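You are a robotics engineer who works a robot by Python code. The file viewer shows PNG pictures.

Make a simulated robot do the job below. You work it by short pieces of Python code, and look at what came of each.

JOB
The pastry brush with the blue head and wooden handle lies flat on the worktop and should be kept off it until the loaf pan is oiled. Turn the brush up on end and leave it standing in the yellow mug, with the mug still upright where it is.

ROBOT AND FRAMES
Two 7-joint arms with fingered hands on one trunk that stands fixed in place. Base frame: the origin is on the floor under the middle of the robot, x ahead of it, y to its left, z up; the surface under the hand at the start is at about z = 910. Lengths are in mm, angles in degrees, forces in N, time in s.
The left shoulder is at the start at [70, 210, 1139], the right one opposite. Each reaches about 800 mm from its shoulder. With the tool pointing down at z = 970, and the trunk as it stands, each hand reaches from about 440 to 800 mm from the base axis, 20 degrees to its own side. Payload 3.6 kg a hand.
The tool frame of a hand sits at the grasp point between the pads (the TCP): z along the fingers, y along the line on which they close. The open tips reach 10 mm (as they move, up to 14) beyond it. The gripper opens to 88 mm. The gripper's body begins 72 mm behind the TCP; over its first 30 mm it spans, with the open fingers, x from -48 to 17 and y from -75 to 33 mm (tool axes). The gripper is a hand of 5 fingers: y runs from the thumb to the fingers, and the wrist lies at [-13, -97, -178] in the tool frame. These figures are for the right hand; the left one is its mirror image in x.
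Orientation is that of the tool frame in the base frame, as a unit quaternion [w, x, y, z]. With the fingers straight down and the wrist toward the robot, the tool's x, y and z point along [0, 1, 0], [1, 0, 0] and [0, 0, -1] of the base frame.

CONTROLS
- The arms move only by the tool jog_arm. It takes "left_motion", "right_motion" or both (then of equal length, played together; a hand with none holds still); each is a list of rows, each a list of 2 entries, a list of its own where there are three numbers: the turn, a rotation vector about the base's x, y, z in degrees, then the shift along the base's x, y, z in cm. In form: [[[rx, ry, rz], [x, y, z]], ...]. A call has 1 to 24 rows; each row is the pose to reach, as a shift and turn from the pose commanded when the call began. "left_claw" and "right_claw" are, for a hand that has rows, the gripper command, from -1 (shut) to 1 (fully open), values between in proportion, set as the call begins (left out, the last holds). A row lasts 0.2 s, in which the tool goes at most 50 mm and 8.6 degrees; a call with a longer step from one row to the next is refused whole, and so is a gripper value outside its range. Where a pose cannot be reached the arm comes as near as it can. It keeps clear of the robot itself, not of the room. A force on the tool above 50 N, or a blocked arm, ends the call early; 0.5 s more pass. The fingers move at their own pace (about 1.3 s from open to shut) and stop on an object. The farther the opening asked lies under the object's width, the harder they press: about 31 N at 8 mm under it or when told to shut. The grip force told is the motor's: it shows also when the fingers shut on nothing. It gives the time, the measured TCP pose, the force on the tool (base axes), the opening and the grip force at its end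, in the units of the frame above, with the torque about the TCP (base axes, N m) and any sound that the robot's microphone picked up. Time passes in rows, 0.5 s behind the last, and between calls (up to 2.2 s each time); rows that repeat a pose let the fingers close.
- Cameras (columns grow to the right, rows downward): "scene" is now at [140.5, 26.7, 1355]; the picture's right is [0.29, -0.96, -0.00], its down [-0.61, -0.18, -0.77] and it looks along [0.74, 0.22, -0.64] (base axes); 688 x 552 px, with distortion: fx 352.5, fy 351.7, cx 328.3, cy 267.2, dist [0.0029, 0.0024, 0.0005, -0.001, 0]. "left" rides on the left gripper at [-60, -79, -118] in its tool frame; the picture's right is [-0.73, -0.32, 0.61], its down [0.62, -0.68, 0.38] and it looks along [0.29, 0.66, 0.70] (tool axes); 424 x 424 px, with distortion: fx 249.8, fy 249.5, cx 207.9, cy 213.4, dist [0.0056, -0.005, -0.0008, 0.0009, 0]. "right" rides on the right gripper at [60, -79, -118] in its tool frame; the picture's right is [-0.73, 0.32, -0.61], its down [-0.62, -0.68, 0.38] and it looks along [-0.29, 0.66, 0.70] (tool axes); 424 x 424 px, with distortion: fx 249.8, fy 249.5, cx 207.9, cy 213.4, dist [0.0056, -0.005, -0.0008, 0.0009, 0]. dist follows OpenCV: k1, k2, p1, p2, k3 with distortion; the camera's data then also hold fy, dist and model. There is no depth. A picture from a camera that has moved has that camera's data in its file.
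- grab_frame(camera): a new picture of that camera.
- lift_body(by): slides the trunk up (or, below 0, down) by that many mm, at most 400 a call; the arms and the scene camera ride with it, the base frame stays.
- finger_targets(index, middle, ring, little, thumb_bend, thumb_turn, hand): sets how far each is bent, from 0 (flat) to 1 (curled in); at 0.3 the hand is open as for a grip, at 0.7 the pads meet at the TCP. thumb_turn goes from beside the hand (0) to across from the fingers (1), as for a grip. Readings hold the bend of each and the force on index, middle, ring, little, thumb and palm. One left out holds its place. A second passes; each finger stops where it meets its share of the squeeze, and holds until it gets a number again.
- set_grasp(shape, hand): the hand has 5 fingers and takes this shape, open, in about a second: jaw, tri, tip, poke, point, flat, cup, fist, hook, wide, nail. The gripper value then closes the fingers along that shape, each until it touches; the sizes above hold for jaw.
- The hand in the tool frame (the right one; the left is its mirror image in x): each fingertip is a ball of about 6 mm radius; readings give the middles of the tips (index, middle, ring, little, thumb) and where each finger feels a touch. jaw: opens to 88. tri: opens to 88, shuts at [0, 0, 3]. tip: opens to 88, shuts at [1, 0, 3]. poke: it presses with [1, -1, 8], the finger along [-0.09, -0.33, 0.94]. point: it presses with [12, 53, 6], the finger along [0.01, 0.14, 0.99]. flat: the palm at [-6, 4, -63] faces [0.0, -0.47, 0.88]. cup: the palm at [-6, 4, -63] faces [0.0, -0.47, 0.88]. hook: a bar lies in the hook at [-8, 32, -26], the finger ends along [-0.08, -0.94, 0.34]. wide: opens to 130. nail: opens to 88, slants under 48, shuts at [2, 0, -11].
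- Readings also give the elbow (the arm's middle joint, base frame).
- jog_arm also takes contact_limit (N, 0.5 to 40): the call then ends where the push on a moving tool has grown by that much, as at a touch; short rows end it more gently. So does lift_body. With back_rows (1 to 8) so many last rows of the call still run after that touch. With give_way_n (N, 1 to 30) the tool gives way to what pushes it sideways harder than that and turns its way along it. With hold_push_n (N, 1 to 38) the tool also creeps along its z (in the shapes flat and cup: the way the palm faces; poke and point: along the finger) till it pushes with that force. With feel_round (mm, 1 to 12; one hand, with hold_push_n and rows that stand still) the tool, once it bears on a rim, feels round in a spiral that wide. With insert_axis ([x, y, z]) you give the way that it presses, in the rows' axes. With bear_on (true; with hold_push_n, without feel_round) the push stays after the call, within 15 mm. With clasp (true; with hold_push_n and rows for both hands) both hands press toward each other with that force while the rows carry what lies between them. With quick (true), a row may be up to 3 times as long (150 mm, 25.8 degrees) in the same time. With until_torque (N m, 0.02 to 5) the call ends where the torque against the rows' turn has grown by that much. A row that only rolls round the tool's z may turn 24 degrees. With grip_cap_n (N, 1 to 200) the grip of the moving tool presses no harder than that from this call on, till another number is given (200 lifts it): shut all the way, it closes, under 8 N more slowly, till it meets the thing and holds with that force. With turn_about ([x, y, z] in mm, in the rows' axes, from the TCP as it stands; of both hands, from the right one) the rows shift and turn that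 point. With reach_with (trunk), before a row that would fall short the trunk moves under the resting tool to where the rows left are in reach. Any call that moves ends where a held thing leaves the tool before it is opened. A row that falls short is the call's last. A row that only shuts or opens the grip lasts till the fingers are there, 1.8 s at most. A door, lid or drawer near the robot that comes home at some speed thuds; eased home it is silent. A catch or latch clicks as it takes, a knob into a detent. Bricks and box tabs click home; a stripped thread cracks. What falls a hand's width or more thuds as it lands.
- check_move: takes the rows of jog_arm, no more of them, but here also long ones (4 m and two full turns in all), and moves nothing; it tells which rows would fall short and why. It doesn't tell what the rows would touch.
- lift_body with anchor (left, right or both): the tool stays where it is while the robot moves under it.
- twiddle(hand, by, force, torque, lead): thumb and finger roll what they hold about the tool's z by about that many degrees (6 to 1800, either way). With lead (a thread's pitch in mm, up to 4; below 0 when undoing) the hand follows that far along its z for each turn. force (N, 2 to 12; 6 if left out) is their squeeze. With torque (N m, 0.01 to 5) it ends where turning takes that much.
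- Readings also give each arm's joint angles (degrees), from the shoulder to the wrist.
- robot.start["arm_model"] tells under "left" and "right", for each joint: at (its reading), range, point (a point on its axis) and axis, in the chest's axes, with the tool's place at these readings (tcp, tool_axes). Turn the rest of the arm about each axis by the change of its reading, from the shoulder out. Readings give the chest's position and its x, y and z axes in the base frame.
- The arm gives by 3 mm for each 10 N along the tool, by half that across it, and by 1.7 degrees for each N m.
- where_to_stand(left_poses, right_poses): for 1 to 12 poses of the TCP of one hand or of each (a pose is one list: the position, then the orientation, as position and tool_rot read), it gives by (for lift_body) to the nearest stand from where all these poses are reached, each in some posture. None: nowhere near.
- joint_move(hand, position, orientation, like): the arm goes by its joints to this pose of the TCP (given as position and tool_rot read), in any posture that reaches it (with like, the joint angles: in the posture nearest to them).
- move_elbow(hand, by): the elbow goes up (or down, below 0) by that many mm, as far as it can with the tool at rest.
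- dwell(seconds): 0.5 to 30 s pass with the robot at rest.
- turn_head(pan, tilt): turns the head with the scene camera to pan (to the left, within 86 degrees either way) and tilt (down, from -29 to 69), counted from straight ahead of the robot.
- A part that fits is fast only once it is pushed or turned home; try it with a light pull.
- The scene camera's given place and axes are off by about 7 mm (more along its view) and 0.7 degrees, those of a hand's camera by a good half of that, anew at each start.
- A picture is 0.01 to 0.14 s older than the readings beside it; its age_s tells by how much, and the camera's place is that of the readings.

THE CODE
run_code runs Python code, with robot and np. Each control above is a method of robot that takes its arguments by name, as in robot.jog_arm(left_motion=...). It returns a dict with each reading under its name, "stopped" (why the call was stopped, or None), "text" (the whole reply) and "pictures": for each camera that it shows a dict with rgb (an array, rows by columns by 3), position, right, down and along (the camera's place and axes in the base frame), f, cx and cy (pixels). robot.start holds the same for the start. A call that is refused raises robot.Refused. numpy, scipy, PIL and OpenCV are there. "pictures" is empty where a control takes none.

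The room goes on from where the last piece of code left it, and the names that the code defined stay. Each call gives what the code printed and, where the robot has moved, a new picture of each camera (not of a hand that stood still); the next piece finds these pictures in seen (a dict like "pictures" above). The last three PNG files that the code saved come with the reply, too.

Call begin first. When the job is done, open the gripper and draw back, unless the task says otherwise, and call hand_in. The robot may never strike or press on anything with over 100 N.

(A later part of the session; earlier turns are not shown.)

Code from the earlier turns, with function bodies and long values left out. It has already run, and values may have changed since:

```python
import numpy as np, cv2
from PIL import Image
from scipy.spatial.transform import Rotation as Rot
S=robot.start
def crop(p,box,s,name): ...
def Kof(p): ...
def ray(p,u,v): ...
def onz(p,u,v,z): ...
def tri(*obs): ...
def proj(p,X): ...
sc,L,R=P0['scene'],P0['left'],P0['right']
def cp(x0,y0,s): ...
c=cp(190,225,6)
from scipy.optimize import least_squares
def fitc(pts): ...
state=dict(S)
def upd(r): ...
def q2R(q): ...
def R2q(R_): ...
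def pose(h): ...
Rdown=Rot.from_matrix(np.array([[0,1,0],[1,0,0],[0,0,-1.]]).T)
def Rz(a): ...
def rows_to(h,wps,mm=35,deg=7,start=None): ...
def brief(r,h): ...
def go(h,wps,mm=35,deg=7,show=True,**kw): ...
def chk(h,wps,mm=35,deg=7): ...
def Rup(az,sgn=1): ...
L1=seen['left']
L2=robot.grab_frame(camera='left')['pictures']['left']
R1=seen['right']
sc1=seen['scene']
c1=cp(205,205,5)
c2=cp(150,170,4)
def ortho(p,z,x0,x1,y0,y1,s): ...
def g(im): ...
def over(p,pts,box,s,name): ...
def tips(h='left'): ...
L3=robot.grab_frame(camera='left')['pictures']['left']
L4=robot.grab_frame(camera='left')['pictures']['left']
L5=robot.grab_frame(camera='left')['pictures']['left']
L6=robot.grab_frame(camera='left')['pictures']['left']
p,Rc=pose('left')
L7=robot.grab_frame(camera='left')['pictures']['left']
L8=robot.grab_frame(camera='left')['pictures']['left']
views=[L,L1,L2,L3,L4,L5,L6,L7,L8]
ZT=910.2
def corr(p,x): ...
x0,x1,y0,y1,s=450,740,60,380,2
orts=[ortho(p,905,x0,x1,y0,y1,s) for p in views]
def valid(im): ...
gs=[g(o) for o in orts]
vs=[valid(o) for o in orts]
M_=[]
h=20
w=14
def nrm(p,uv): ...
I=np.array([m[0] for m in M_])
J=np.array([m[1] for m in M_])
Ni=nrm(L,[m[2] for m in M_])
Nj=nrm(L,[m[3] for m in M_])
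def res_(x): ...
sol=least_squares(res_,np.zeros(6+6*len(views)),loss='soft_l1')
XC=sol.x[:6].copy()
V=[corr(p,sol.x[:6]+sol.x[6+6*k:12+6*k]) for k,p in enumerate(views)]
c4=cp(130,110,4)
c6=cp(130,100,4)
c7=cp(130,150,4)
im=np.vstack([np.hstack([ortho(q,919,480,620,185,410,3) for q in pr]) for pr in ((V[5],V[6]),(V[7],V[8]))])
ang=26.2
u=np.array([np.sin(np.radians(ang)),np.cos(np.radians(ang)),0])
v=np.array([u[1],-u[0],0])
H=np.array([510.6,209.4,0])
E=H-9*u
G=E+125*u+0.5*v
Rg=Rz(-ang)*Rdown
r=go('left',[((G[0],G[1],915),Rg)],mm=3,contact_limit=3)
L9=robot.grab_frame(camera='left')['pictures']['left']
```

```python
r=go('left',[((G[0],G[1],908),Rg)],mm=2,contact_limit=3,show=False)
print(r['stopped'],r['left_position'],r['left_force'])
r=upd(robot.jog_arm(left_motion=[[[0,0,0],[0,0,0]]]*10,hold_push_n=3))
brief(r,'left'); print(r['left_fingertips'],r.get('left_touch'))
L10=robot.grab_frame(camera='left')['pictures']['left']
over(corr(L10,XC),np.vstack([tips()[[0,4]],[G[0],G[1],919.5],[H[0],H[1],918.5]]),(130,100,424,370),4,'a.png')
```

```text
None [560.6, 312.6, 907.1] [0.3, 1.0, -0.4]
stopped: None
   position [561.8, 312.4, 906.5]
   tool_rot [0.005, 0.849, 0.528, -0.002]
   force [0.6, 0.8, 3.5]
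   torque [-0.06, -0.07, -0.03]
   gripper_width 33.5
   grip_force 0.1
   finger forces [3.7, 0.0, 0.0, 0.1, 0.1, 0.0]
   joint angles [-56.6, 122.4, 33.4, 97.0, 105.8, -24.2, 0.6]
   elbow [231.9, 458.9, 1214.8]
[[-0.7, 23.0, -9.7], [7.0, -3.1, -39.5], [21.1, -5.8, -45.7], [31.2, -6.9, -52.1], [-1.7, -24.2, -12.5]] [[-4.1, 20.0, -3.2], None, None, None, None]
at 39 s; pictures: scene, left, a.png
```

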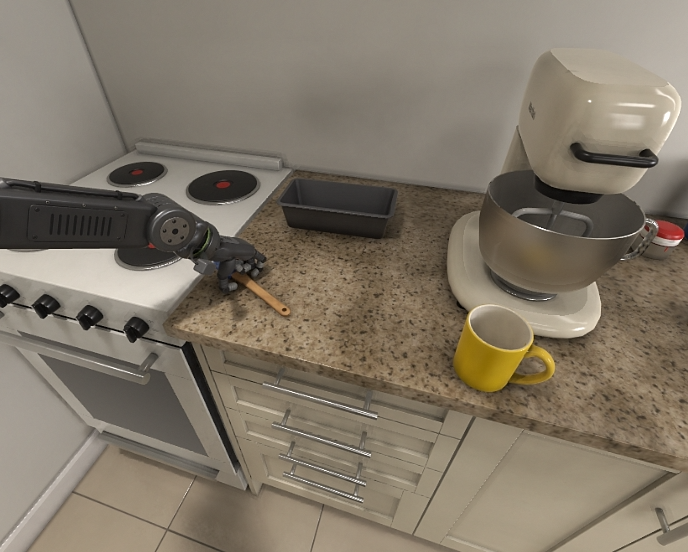

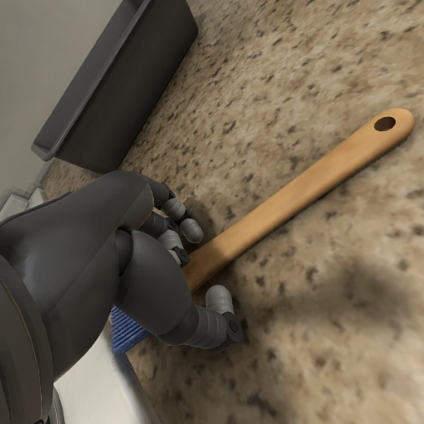

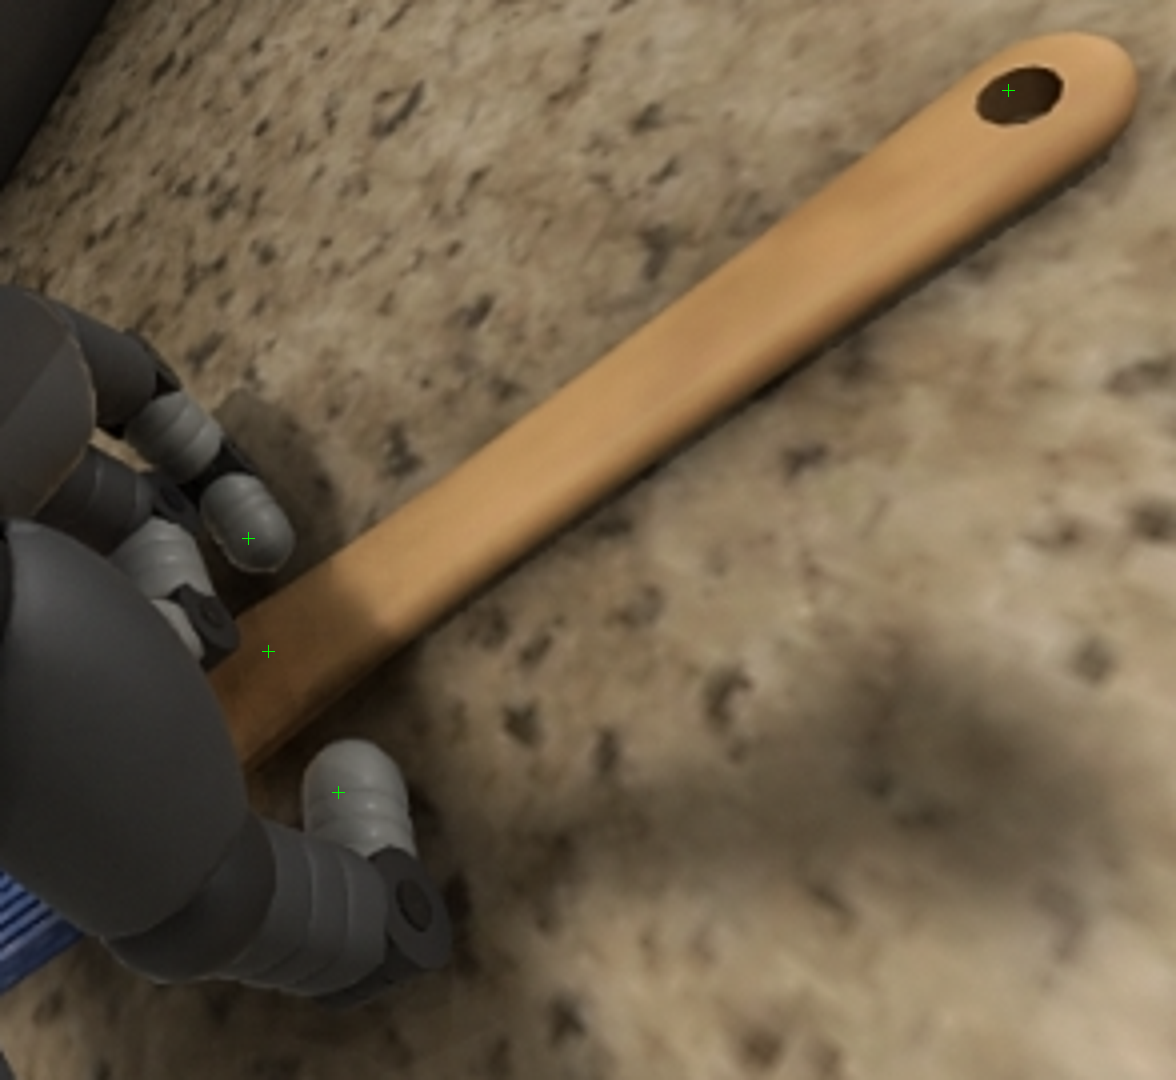

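```python
rv=(-2.0*u).tolist()
r=upd(robot.jog_arm(left_motion=[[(np.array(rv)*.5).tolist(),[0,0,0]]]+[[rv,[0,0,0]]]*7,hold_push_n=3))
brief(r,'left'); print(r['left_fingertips'],r.get('left_touch'))
r=upd(robot.jog_arm(left_motion=[[[0,0,0],[0,0,0]]]*12,left_claw=-1,grip_cap_n=5,hold_push_n=3))
brief(r,'left'); print(r['left_fingertips'],r.get('left_touch'))
L11=robot.grab_frame(camera='left')['pictures']['left']
crop(L11,(130,100,424,370),4,'a.png')
```

```text
stopped: None
   position [561.7, 312.8, 906.3]
   tool_rot [0.016, 0.849, 0.528, 0.006]
   force [-0.9, -1.4, 2.7]
   torque [0.02, 0.04, 0.03]
   gripper_width 34.9
   grip_force 0.1
   finger forces [0.0, 0.0, 0.1, 0.0, 3.3, 0.0]
   joint angles [-56.4, 121.5, 33.0, 97.8, 104.7, -22.5, 0.9]
   elbow [228.2, 462.8, 1214.8]
[[-0.5, 23.8, -10.2], [7.0, -3.1, -39.5], [21.1, -5.8, -45.7], [31.2, -6.9, -52.1], [-1.1, -23.7, -11.5]] [None, None, None, None, [0.7, -21.3, -5.1]]
stopped: None
   position [561.2, 313.7, 905.3]
   tool_rot [0.016, 0.849, 0.528, 0.005]
   force [-1.1, 0.9, 2.6]
   torque [0.0, 0.02, 0.0]
   gripper_width 16.6
   grip_force 4.8
   finger forces [6.6, 0.0, 0.0, 0.0, 7.8, 0.1]
   joint angles [-56.4, 121.4, 33.0, 97.8, 104.7, -22.5, 0.9]
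   elbow [228.2, 462.8, 1214.8]
[[-1.9, 12.9, -10.2], [6.0, -2.5, -48.2], [21.1, -5.7, -53.0], [31.0, -5.2, -58.2], [-2.5, -15.5, -12.5]] [[-1.5, 10.1, -9.6], None, None, None, [-0.1, -12.6, -10.1]]
at 44 s; pictures: scene, left, a.png
```

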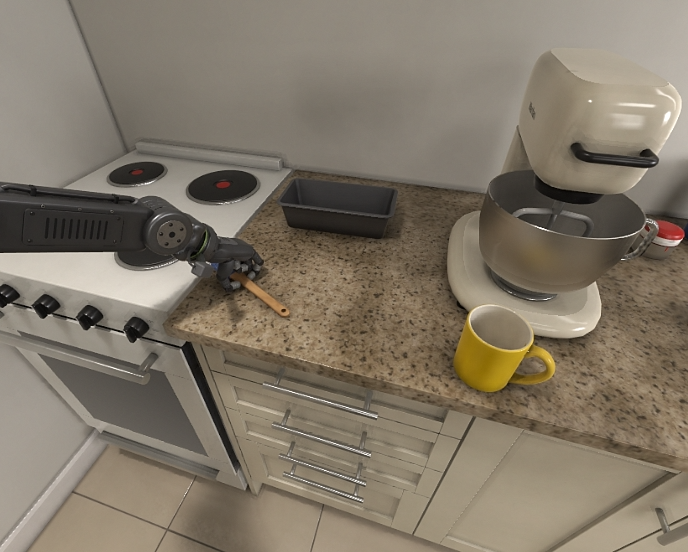

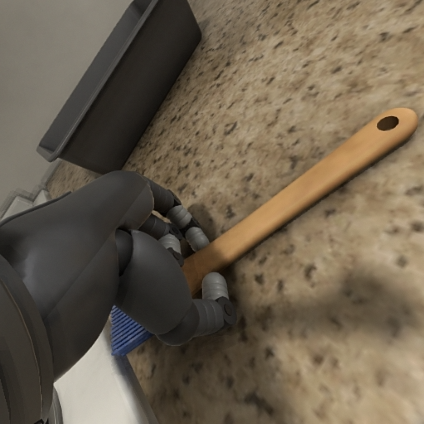

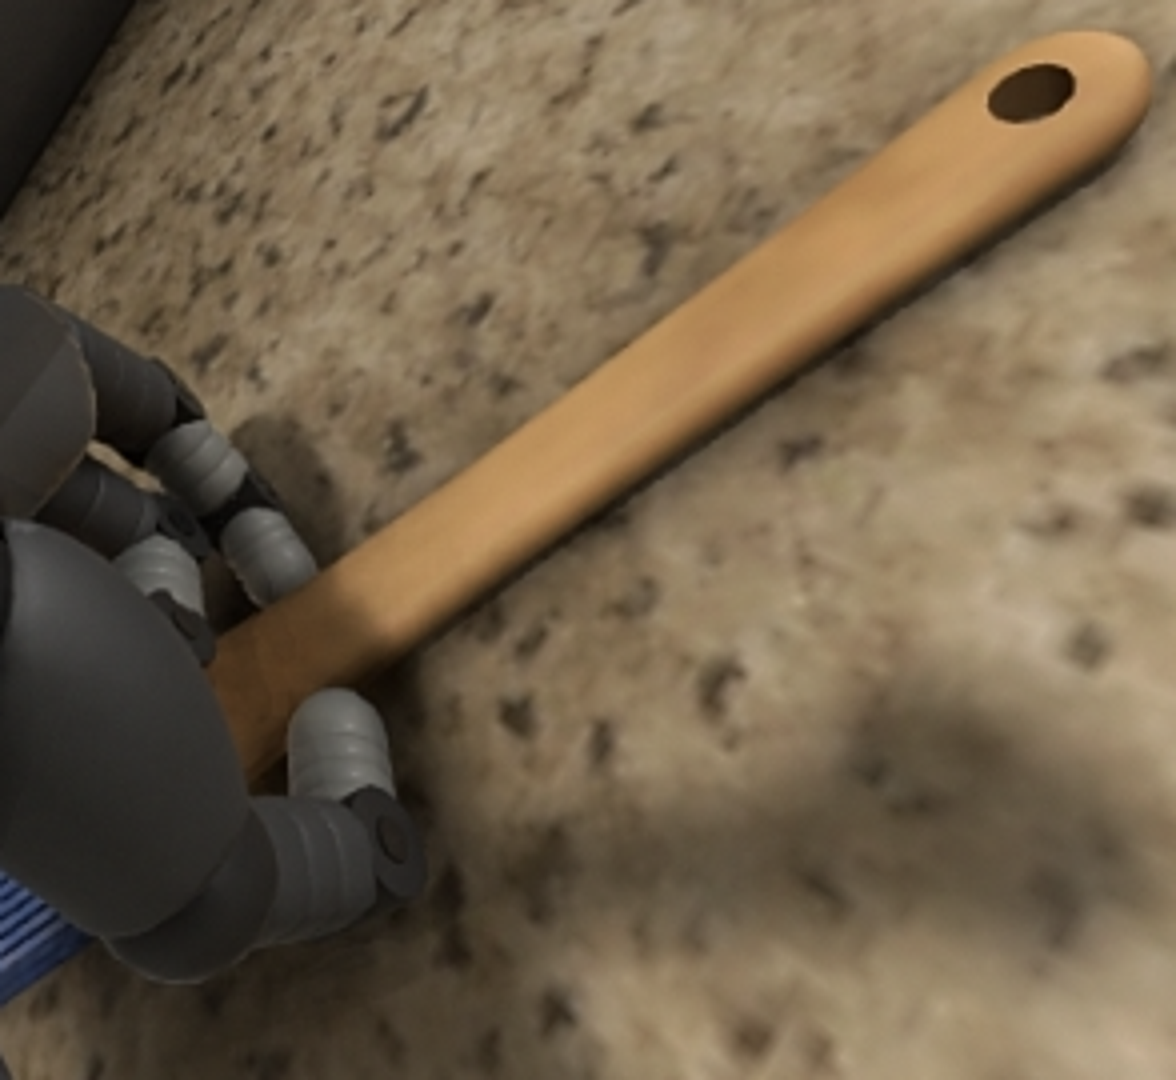

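```python
r=upd(robot.jog_arm(left_motion=[[[0,0,0],[0,0,z]] for z in (0.4,1.0,1.7,1.7,1.7)]))
brief(r,'left'); print(r['left_fingertips'],r.get('left_touch'))
La=robot.grab_frame(camera='left')['pictures']['left']
r=upd(robot.dwell(seconds=3))
brief(r,'left'); print(r['left_fingertips'],r.get('left_touch'))
Lb=robot.grab_frame(camera='left')['pictures']['left']
crop(La,(100,60,424,380),3,'a.png');crop(Lb,(100,60,424,380),3,'b.png')
```

```text
stopped: None
   position [560.6, 313.5, 922.4]
   tool_rot [0.018, 0.849, 0.529, 0.006]
   force [0.4, -0.3, -0.8]
   torque [-0.01, 0.01, -0.01]
   gripper_width 16.0
   grip_force 4.7
   finger forces [5.6, 0.1, 0.0, 0.0, 5.6, 0.1]
   joint angles [-54.2, 120.8, 33.4, 98.4, 105.4, -24.8, 0.7]
   elbow [223.6, 465.9, 1220.0]
[[-1.9, 12.9, -10.2], [6.0, -2.5, -48.2], [21.1, -5.7, -53.0], [31.0, -5.2, -58.2], [-1.8, -15.7, -11.0]] [[-1.7, 10.3, -9.7], None, None, None, [-1.1, -11.9, -11.0]]
stopped: None
   position [560.6, 313.3, 922.7]
   tool_rot [0.018, 0.849, 0.529, 0.006]
   force [-0.5, -0.3, -0.4]
   torque [0.02, -0.01, -0.02]
   gripper_width 16.0
   grip_force 4.9
   finger forces [5.6, 0.0, 0.1, 0.0, 5.6, 0.0]
   joint angles [-54.2, 120.8, 33.4, 98.4, 105.3, -24.8, 0.7]
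   elbow [223.6, 465.9, 1220.0]
[[-1.9, 12.9, -10.2], [6.0, -2.5, -48.2], [21.1, -5.7, -53.0], [31.0, -5.2, -58.2], [-1.8, -15.7, -11.0]] [[-2.6, 9.8, -9.9], None, None, None, [0.0, -12.3, -11.1]]
at 48 s; pictures: scene, left, a.png, b.png
```

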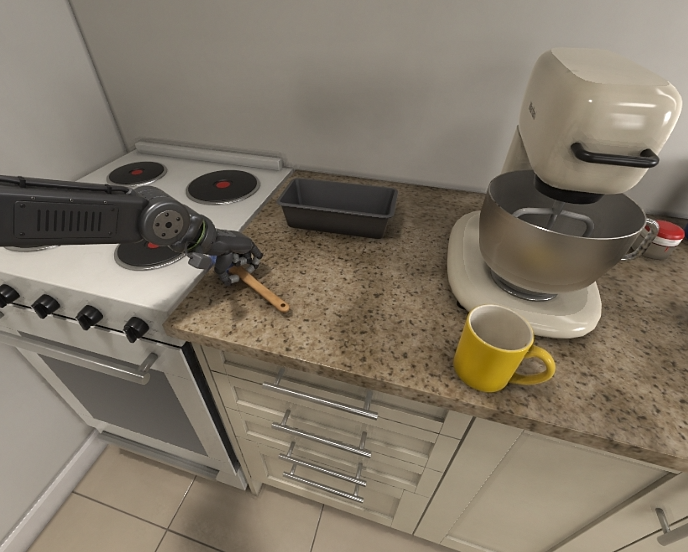

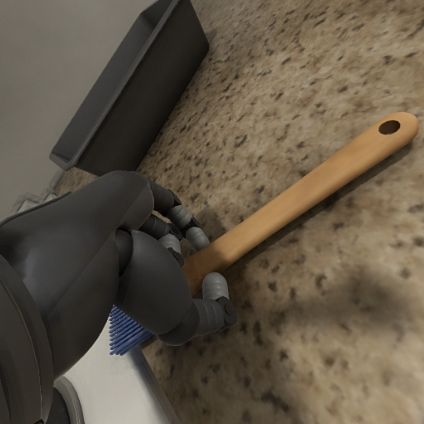

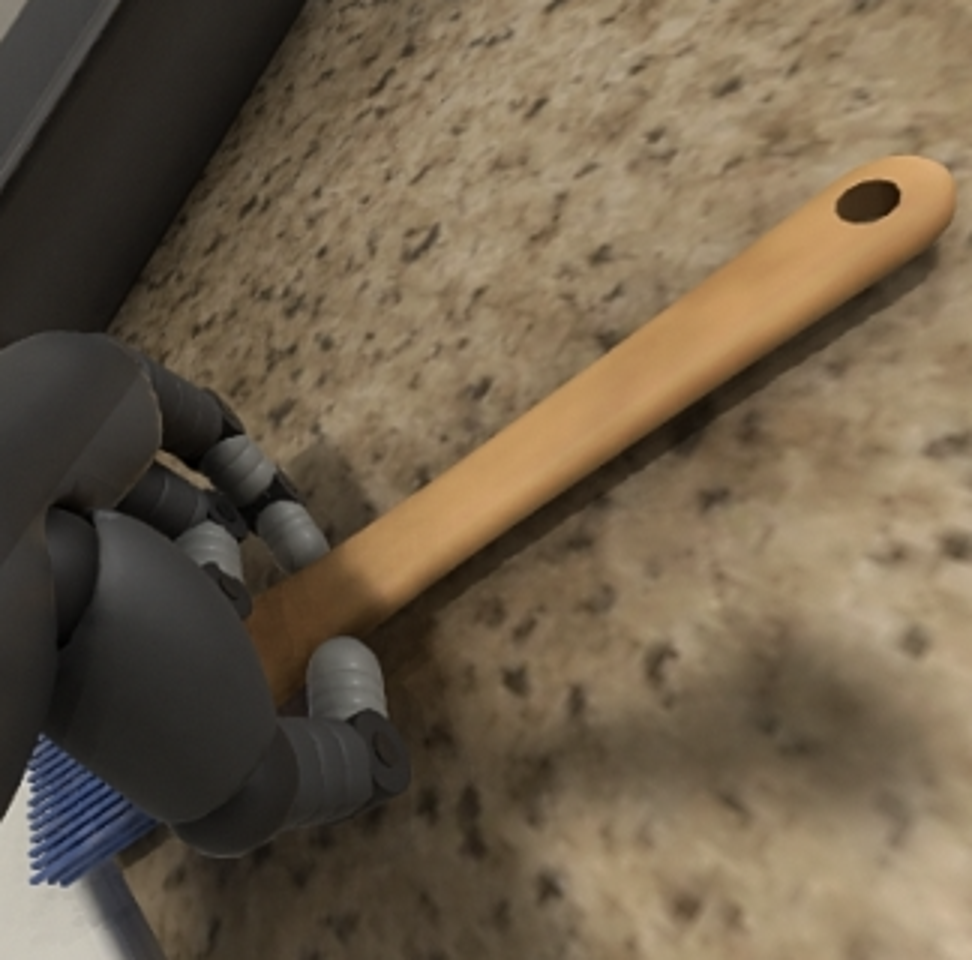

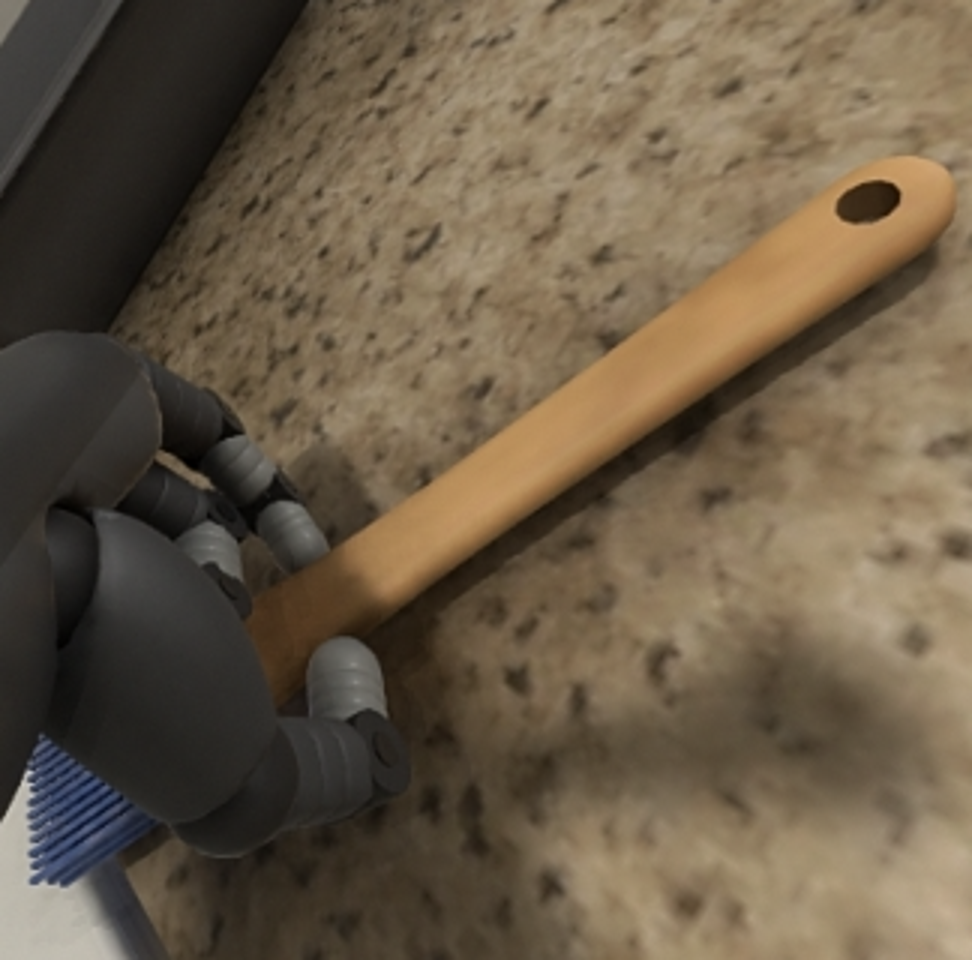

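```python
p,Rc=pose('left')
r=go('left',[(p+[0,0,48],Rc)],mm=8)
print('mixer bar',tri((sc1,575,150),(R1,237,27)),tri((sc1,655,160),(R1,275,81)))
MUG=np.array([479,-100.])
for az in (0,-20,-40):
    print(az)
    chk('left',[((560,230,1000),Rc),((550,130,1090),Rup(az)),((540,100,1175),Rup(az)),((MUG[0]+10,MUG[1],1175),Rup(az)),((MUG[0]+10,MUG[1],1040),Rup(az))],mm=60,deg=15)
```

```text
stopped: None
   position [560.6, 312.9, 969.6]
   tool_rot [0.018, 0.849, 0.529, 0.006]
   force [-0.6, 0.5, -0.6]
   torque [0.0, 0.02, 0.01]
   gripper_width 15.1
   grip_force 4.6
   finger forces [5.2, 0.1, 0.0, 0.1, 5.3, 0.0]
   joint angles [-48.2, 119.6, 35.2, 98.9, 108.2, -32.0, -0.5]
   elbow [210.4, 467.4, 1228.4]
mixer bar (array([ 596.5, -129.2, 1197.2]), [1.8, 1.8]) (array([ 589.7, -204.2, 1200.2]), [1.0, 1.0])
0
left hand would fall short: row 15, 16, 17, 18, 19 (row 15: joint 1, 2 at its end (1 is at the shoulder); short by 19.0 mm and 0.0 degrees; another posture of the arm reaches the last pose; with reach_with the robot looks for a place from which the rows are in reach)
left fingertips at the last pose, as now bent (base frame): [[480.0, -114.0, 1037.0], [441.0, -98.0, 1046.0], [436.0, -95.0, 1060.0], [431.0, -95.0, 1070.0], [477.0, -84.0, 1036.0]]
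-20
left hand would fall short: row 16, 17, 18, 19 (row 16: joint 1, 2 at its end (1 is at the shoulder); short by 17.0 mm and 0.0 degrees; another posture of the arm reaches the last pose; with reach_with the robot looks for a place from which the rows are in reach)
left fingertips at the last pose, as now bent (base frame): [[475.0, -110.0, 1037.0], [444.0, -81.0, 1046.0], [440.0, -77.0, 1060.0], [436.0, -75.0, 1070.0], [483.0, -81.0, 1036.0]]
-40
left hand would fall short: row 18, 19, 20 (row 18: joint 1, 2 at its end (1 is at the shoulder); short by 12.0 mm and 0.0 degrees; another posture of the arm reaches the last pose; with reach_with the robot looks for a place from which the rows are in reach)
left fingertips at the last pose, as now bent (base frame): [[473.0, -105.0, 1037.0], [453.0, -67.0, 1046.0], [451.0, -62.0, 1060.0], [447.0, -59.0, 1070.0], [490.0, -80.0, 1036.0]]
at 50 s; pictures: scene, left
```

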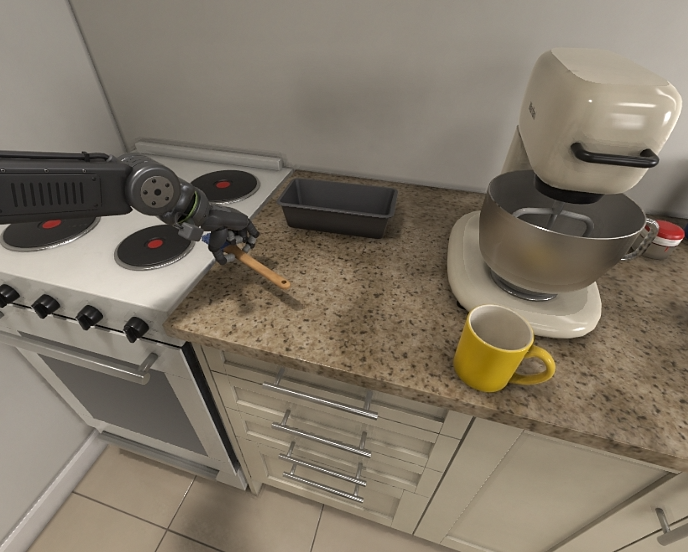

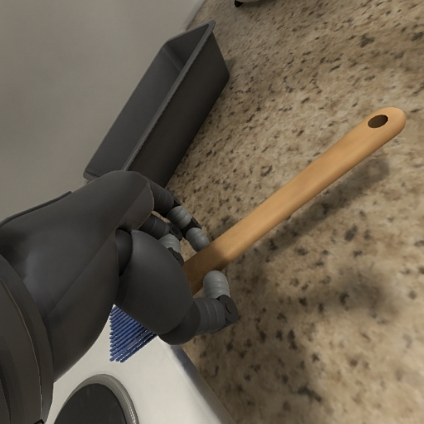

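```python
Lc=seen['left']
print(state['left_fingertips'],state.get('left_touch'))
crop(Lb,(100,90,424,380),3,'a.png');crop(Lc,(100,90,424,380),3,'b.png')
# hand camera in the tool frame
def toolcam(p):
    q=dict(p); q.update(position=np.array([-60,-79,-118.]),right=np.array(CR[0]),down=np.array(CR[1]),along=np.array(CR[2])); return corr(q,XC)
CR=[q2R(S['left_tool_rot']).inv().apply(L[k]) for k in('right','down','along')]
def holepx(p,guess):
    im=cv2.cvtColor(np.asarray(p['rgb']).astype(np.uint8),cv2.COLOR_RGB2GRAY)
    x,y=int(guess[0]),int(guess[1]); sub=im[y-14:y+15,x-16:x+17]
    n,lab,st,cen=cv2.connectedComponentsWithStats((sub<85).astype(np.uint8))
    k=lab[14,16]; return cen[k]+[x-16,y-14],st[k,4]
for p_,gs_ in((L11,(388,123)),(La,(389,127)),(Lb,(389,127)),(Lc,(378,121))):
    hp,ar=holepx(p_,gs_); o,d=ray(toolcam(p_),*hp)
    print(hp,ar,[o+d*(x-o[0])/d[0] for x in(-117,-111)])
```

```text
[[-1.4, 14.9, -9.2], [6.0, -2.5, -48.2], [21.1, -5.7, -53.0], [31.0, -5.2, -58.2], [-3.4, -15.9, -11.9]] [[-2.1, 9.9, -9.9], None, None, None, [-1.2, -11.2, -11.2]]
[387.5 122.9] 234 [array([-117. ,    1.6,   -9.5]), array([-111. ,   -7.3,  -22.6])]
[389.1 126.7] 227 [array([-117. ,    1. ,   -7.2]), array([-111. ,   -7.8,  -20.5])]
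[389.  126.9] 224 [array([-117.,    1.,   -7.]), array([-111. ,   -7.8,  -20.3])]
[377.6 120.9] 183 [array([-117. ,    8.1,   -6.5]), array([-111. ,   -1.5,  -19.9])]
at 50 s; pictures: a.png, b.png
```

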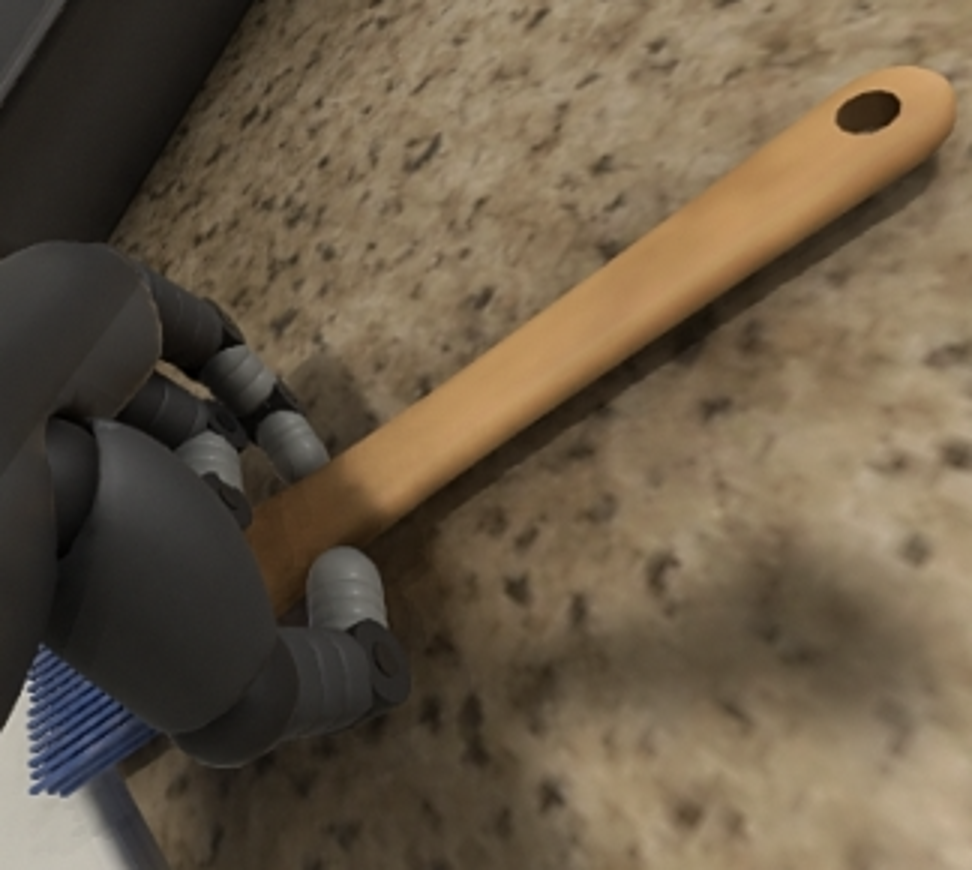

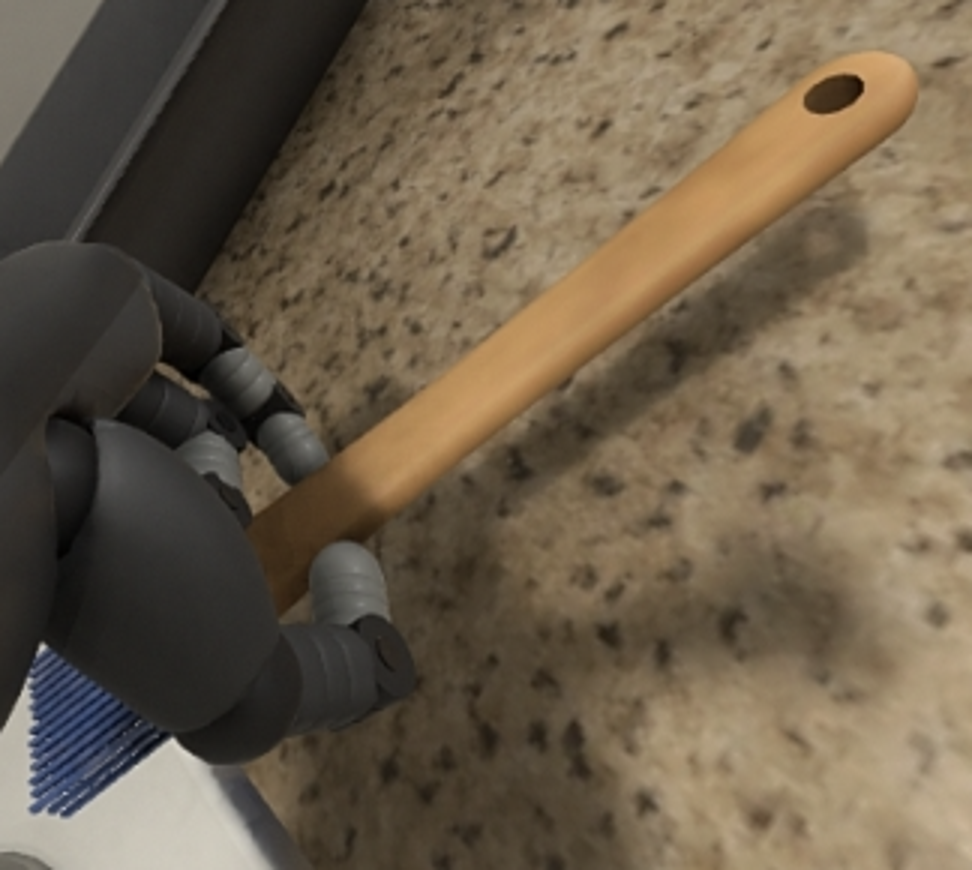

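```python
p,Rc=pose('left')
r=go('left',[((p[0],p[1],925),Rc)],mm=8)
def look(guess=None,name=None):
    p_=robot.grab_frame(camera='left')['pictures']['left']
    if name: crop(p_,(100,60,424,380),3,name)
    return p_
Ld=look(name='a.png')
r=upd(robot.dwell(seconds=4)); print(r['left_gripper_width'],r['left_finger forces'],r['left_fingertips'],r.get('left_touch'))
Le=look(name='b.png')
for p_ in (Ld,Le):
    try: print(holepx(p_,(378,121)))
    except Exception as e: print(e)
```

```text
stopped: None
   position [561.1, 313.6, 924.3]
   tool_rot [0.017, 0.848, 0.529, 0.005]
   force [0.7, 0.6, -0.4]
   torque [-0.01, 0.04, 0.0]
   gripper_width 15.8
   grip_force 4.9
   finger forces [5.7, 0.0, 0.0, 0.0, 5.6, 0.0]
   joint angles [-53.7, 120.6, 33.5, 98.5, 105.6, -25.5, 0.5]
   elbow [221.4, 467.1, 1217.8]
16.6 [5.6, 0.1, 0.1, 0.0, 5.6, 0.0] [[-1.7, 13.0, -11.0], [6.0, -2.5, -48.2], [21.1, -5.7, -53.0], [31.0, -5.2, -58.2], [-0.6, -16.9, -11.2]] [[-2.4, 10.5, -10.5], None, None, None, [-0.8, -12.1, -11.5]]
(array([382.5, 124.9]), np.int32(199))
(array([376.5, 119.6]), np.int32(838))
at 55 s; pictures: scene, left, a.png, b.png
```

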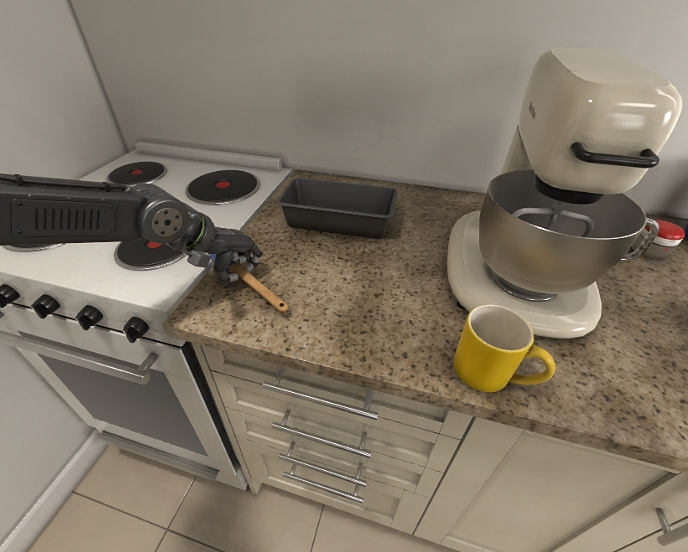

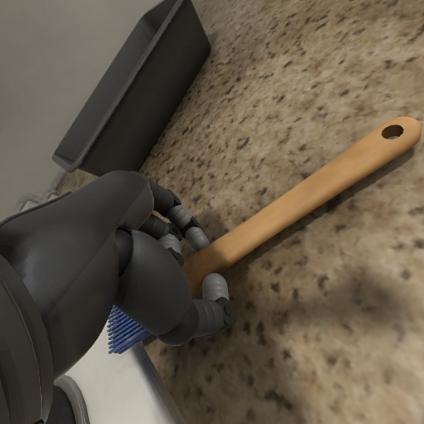

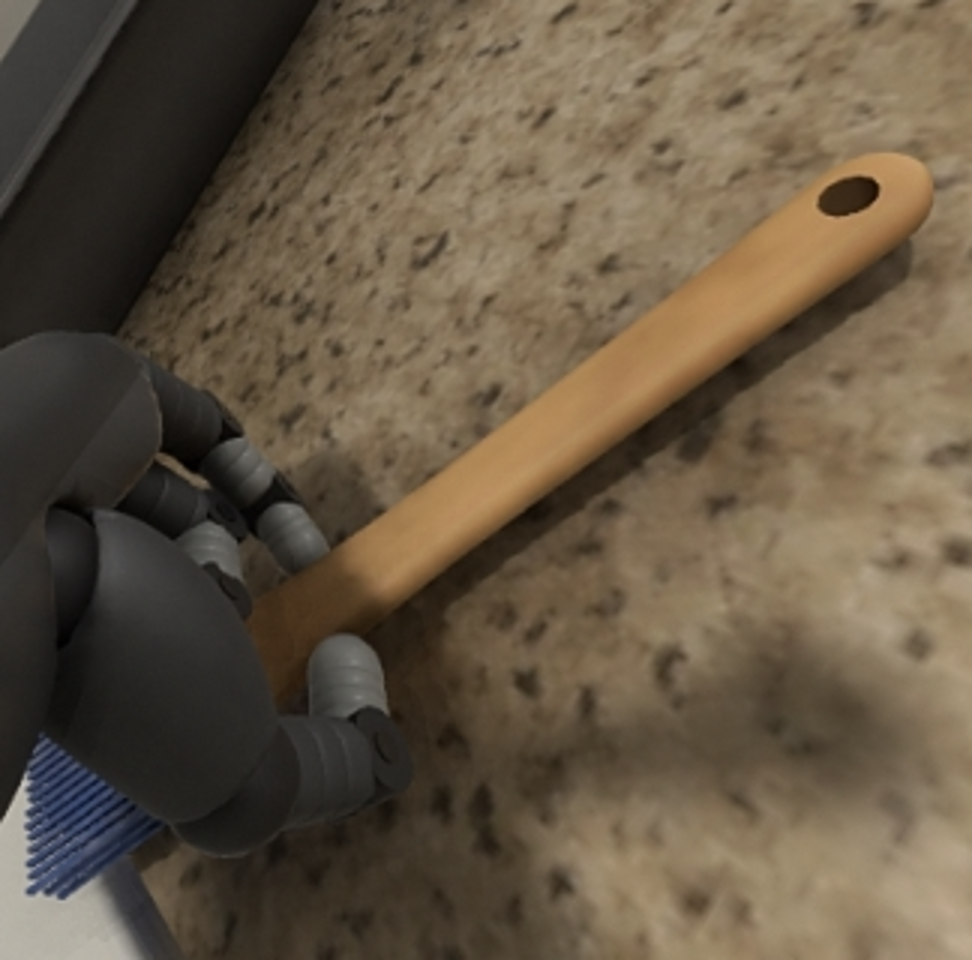

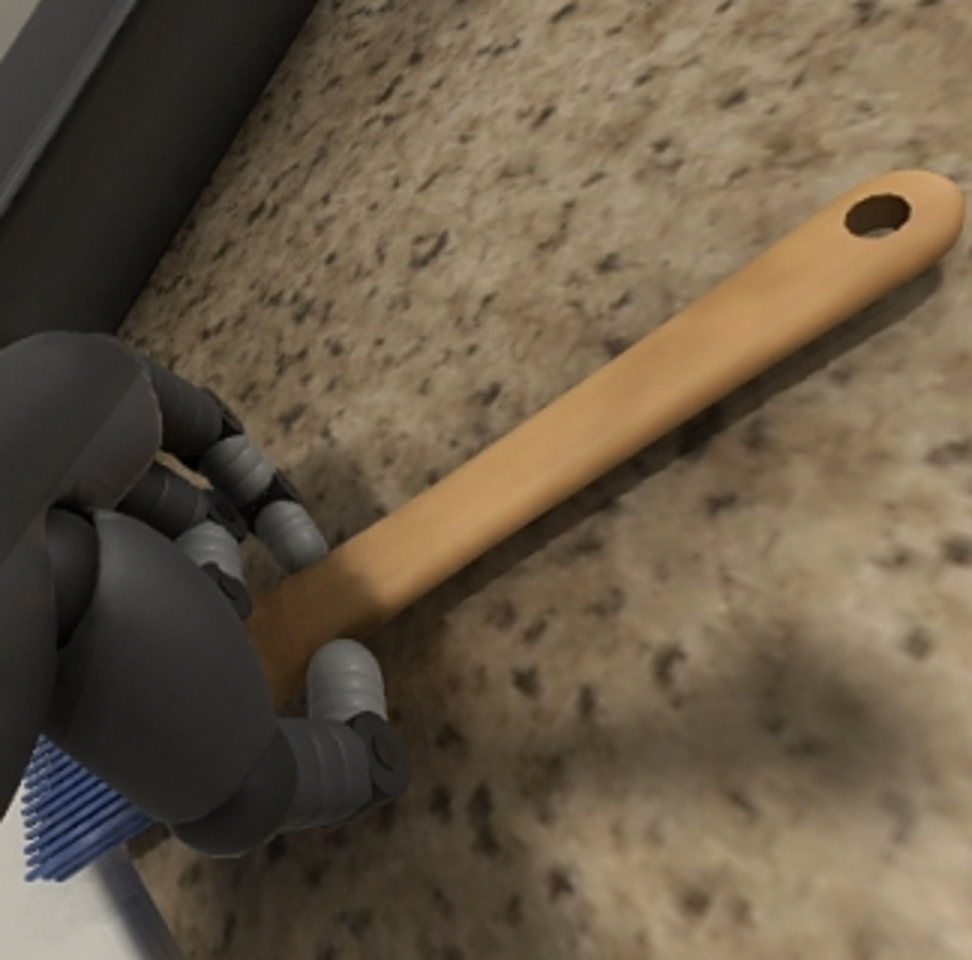

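```python
def findhole(p):
    im=np.asarray(p['rgb']).astype(np.uint8); hsv=cv2.cvtColor(im,cv2.COLOR_RGB2HSV)
    m=((hsv[...,0]>=9)&(hsv[...,0]<=19)&(hsv[...,1]>115)&(hsv[...,2]>120)).astype(np.uint8)
    m[:,:250]=0
    n,lab,st,cen=cv2.connectedComponentsWithStats(m); k=1+np.argmax(st[1:,4]); mm=(lab==k).astype(np.uint8)
    cs,hi=cv2.findContours(mm,cv2.RETR_CCOMP,cv2.CHAIN_APPROX_NONE)
    hs=[c_ for c_,h_ in zip(cs,hi[0]) if h_[3]>=0 and len(c_)>15]
    if not hs: return None,None,int(mm.sum())
    c_=max(hs,key=cv2.contourArea); M=cv2.moments(c_)
    return np.array([M['m10'],M['m01']])/M['m00'],M['m00'],int(mm.sum())
for p_ in (L11,La,Lb,Lc,Ld,Le): print(findhole(p_))
print()
for i in range(10):
    r=upd(robot.dwell(seconds=1)); print(r['time_s'],r['left_gripper_width'],r['left_finger forces'][0],r['left_grip_force'],findhole(look()))
for d in ([0,-2,0],[0,2,0],[-1.5,0,0],[1.5,0,0]):
    r=upd(robot.jog_arm(left_motion=[[[0,0,0],(np.array(d)*t).tolist()] for t in(.2,.5,.8,1)])); print(d,r['stopped'],r['time_s'],r['left_gripper_width'],r['left_finger forces'][0],r['left_grip_force'],findhole(look()))
```

```text
(array([387.9, 123. ]), 339.0, 5224)
(array([389.4, 126.7]), 322.5, 5401)
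(array([389.5, 127.1]), 322.0, 5331)
(array([378. , 120.9]), 251.0, 4930)
(array([383., 125.]), 270.0, 4924)
(array([392.4, 131.9]), 329.5, 5392)

56.2 16.5 5.5 4.6 (array([392.7, 131.8]), 339.0, 5519)
57.2 15.9 5.2 5.1 (array([386.7, 125.7]), 312.5, 5247)
58.2 15.9 5.2 4.9 (array([387. , 125.6]), 310.0, 5184)
59.2 15.9 5.2 4.6 (array([386.9, 125.6]), 314.0, 5272)
60.2 15.9 5.2 5.7 (array([386.8, 125.6]), 313.5, 5152)
61.2 15.9 5.1 5.3 (array([387. , 125.6]), 304.5, 5130)
62.2 15.9 5.3 4.8 (array([386.9, 125.7]), 313.0, 5305)
63.2 15.8 5.7 5.0 (array([387.5, 129.1]), 304.5, 5237)
64.2 15.8 5.7 5.5 (array([387.4, 128.9]), 304.5, 5153)
65.2 15.8 5.7 4.8 (array([387.5, 128.9]), 309.5, 5283)
[0, -2, 0] None 66.4 15.8 5.7 4.7 (array([387.5, 129.2]), 291.5, 5170)
[0, 2, 0] None 67.5 15.8 5.6 5.1 (array([387.5, 129.3]), 302.0, 5067)
[-1.5, 0, 0] None 68.8 15.8 5.7 5.1 (array([387.3, 129.3]), 294.0, 5206)
[1.5, 0, 0] None 69.9 15.8 5.6 5.0 (array([387.4, 129.2]), 299.5, 5147)
at 70 s; pictures: scene
```

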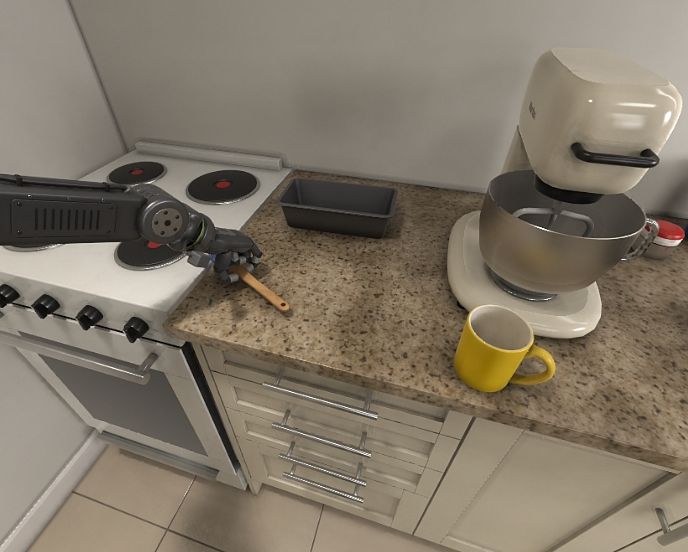

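```python
p,Rc=pose('left')
for az in (-50,-60,-70,-85):
    print(az)
    chk('left',[((560,290,960),Rc),((550,130,1075),Rup(az)),((520,10,1165),Rup(az)),((MUG[0]+5,MUG[1]-8,1165),Rup(az)),((MUG[0]+5,MUG[1]-8,1035),Rup(az))],mm=60,deg=15)
```

```text
-50
left hand would fall short: row 16, 17, 18, 19 (row 16: joint 1, 2 at its end (1 is at the shoulder); short by 4.0 mm and 0.0 degrees; another posture of the arm reaches the last pose; with reach_with the robot looks for a place from which the rows are in reach)
left fingertips at the last pose, as now bent (base frame): [[467.0, -108.0, 1032.0], [455.0, -69.0, 1041.0], [454.0, -63.0, 1055.0], [450.0, -59.0, 1065.0], [489.0, -88.0, 1032.0]]
-60
left hand would fall short: row 6, 7, 8, 9, 10, 11, 12, 13, 14, 15, 16, 17, 18, 19, 20 (row 6: joint 1, 5 at its end (1 is at the shoulder); short by 17.0 mm and 12.0 degrees; another posture of the arm reaches the last pose; with reach_with the robot looks for a place from which the rows are in reach)
left fingertips at the last pose, as now bent (base frame): [[467.0, -105.0, 1032.0], [462.0, -64.0, 1041.0], [462.0, -58.0, 1055.0], [459.0, -54.0, 1065.0], [492.0, -89.0, 1032.0]]
-70
left hand would fall short: row 5, 6, 7, 8, 9, 10, 11, 12, 13, 14, 15, 16, 17, 18, 19, 20 (row 5: joint 1, 5 at its end (1 is at the shoulder); short by 6.0 mm and 5.0 degrees; another posture of the arm reaches the last pose; with reach_with the robot looks for a place from which the rows are in reach)
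left fingertips at the last pose, as now bent (base frame): [[468.0, -102.0, 1032.0], [469.0, -61.0, 1041.0], [471.0, -55.0, 1055.0], [469.0, -51.0, 1065.0], [495.0, -91.0, 1032.0]]
-85
left hand would fall short: row 5, 6, 7, 8, 9, 10, 11, 12, 13, 14, 15, 16, 17, 18, 19, 20, 21 (row 5: joint 1, 5 at its end (1 is at the shoulder); short by 9.0 mm and 8.0 degrees; another posture of the arm reaches the last pose; with reach_with the robot looks for a place from which the rows are in reach)
left fingertips at the last pose, as now bent (base frame): [[470.0, -98.0, 1032.0], [482.0, -59.0, 1041.0], [484.0, -54.0, 1055.0], [484.0, -49.0, 1065.0], [499.0, -95.0, 1032.0]]
at 70 s; pictures: scene
```

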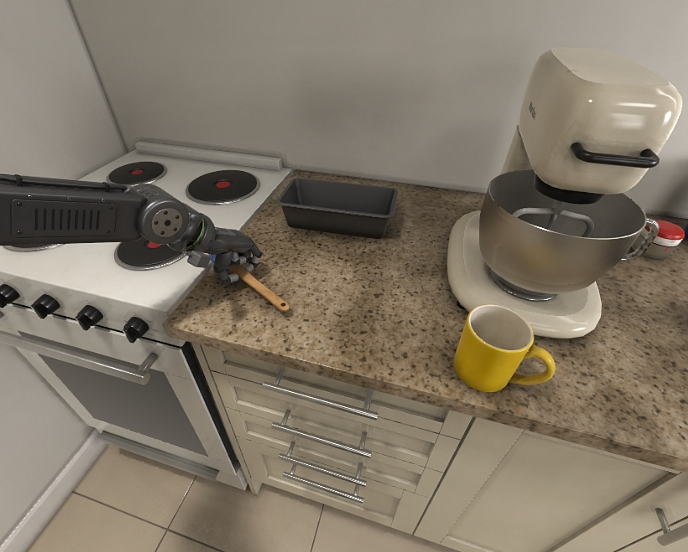

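```python
AM=S['arm_model']['left']
AX=np.array(AM['axis']);PT=np.array(AM['point']);Q0=np.array(AM['at']);RNG=np.array(AM['range'])
def fk(q,chest):
    R_=np.eye(3);t=np.zeros(3);el=None
    for i in range(7):
        if i==3: el=R_@PT[3]+t
        Ri=Rot.from_rotvec(AX[i]/np.linalg.norm(AX[i])*np.radians(q[i]-Q0[i])).as_matrix()
        t=t+R_@(PT[i]-Ri@PT[i]);R_=R_@Ri
    return R_@np.array(AM['tcp'])+t+chest,Rot.from_matrix(R_@np.array(AM['tool_axes']).T),el+chest
ch=np.array(state['chest position']);qn=np.array(state['left_joint angles'])
print(fk(qn,ch)[0],state['left_position'],R2q(fk(qn,ch)[1]),ch)
def ik(p,Rt,q0,chest):
    def f(q):
        pp,RR,_=fk(q,chest)
        mg=np.minimum(q-RNG[:,0],RNG[:,1]-q)
        return np.r_[pp-p,np.degrees((RR*Rt.inv()).as_rotvec())*3,0.03*np.maximum(0,25-mg),0.002*(q-q0)]
    s_=least_squares(f,np.clip(q0,RNG[:,0]+.1,RNG[:,1]-.1),bounds=(RNG[:,0],RNG[:,1]),max_nfev=60)
    return s_.x,np.linalg.norm(s_.fun[:6]),np.minimum(s_.x-RNG[:,0],RNG[:,1]-s_.x).min()
for dz in (0,-80,-150,-220):
  for az in (-10,-30,-45):
    q=qn.copy();out=[]
    c_=ch+[0,0,dz]
    for P_,R_ in [((560,313,925),Rc),((555,210,1020),Rot.from_rotvec((Rup(az)*Rc.inv()).as_rotvec()*.5)*Rc),((550,130,1075),Rup(az)),((520,10,1165),Rup(az)),((488,-104,1165),Rup(az)),((488,-104,1040),Rup(az))]:
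        q,e,m=ik(np.array(P_),R_,q,c_);out.append((round(e),round(m)))
    print(dz,az,out,q,fk(q,c_)[2])
```

```text
[558.8 312.7 927.9] [560.5, 312.0, 925.3] [0.018106454867228543, 0.8491042803534222, 0.5278607133093524, 0.007559412819751918] [   2.5   -0.1 1137.4]
0 -10 [(0, 17), (0, 19), (0, 18), (0, 8), (34, 0), (68, 0)] [-66.  147.   56.9 129.8 -24.3 -36.8  40.5] [ 323.6  356.4 1233.9]
0 -30 [(0, 17), (0, 24), (0, 16), (0, 12), (5, 0), (46, 0)] [ -66.   147.    53.6  123.6  123.5   26.6 -112.9] [ 323.7  357.2 1232.4]
0 -45 [(0, 17), (0, 25), (0, 10), (0, 10), (0, 0), (42, 0)] [-66.  147.   52.1 117.4  84.8  25.4 -77.5] [ 323.8  357.6 1231.7]
-80 -10 [(0, 25), (0, 20), (0, 19), (0, 11), (29, 0), (43, 0)] [-66.  147.   68.6 129.5  -8.5 -38.4  27.7] [ 322.8  354.2 1159.3]
-80 -30 [(0, 25), (0, 24), (0, 23), (0, 14), (6, 0), (16, 0)] [ -66.   147.    64.7  122.7  140.3   23.6 -125.8] [ 323.2  354.8 1157.4]
-80 -45 [(0, 25), (0, 20), (48, 0), (21, 0), (10, 0), (11, 0)] [-66.  147.   62.  114.5  81.8  21.  -69.7] [ 323.4  355.3 1156.2]
-150 -10 [(0, 26), (0, 25), (0, 22), (0, 11), (32, 0), (31, 0)] [-66.  147.   80.2 127.4   7.9 -38.6  14.3] [ 321.3  352.8 1094.8]
-150 -30 [(0, 26), (0, 28), (0, 24), (0, 13), (5, 0), (1, 0)] [-66.  147.   76.6 120.3 -12.3 -18.9  31.3] [ 321.8  353.2 1093.1]
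-150 -45 [(0, 26), (0, 25), (36, 0), (7, 0), (2, 0), (22, 0)] [ -66.   145.7   79.2  113.6  164.    -1.5 -144.7] [ 318.4  359.2 1093. ]
-220 -10 [(0, 24), (0, 26), (0, 24), (0, 8), (41, 0), (29, 0)] [-64.2 147.   90.  123.1  24.4 -37.2   1.4] [ 316.   352.5 1037. ]
-220 -30 [(0, 24), (0, 31), (0, 0), (0, 11), (19, 0), (0, 0)] [-61.4 147.   84.  115.6  20.8 -14.1   5.2] [ 311.2  352.6 1046.2]
-220 -45 [(0, 24), (0, 25), (23, 0), (0, 0), (19, 0), (6, 0)] [ -66.   145.8   87.1  107.4  164.    -9.3 -141.6] [ 317.2  358.3 1026.8]
at 70 s; pictures: none, as the robot has not moved
```

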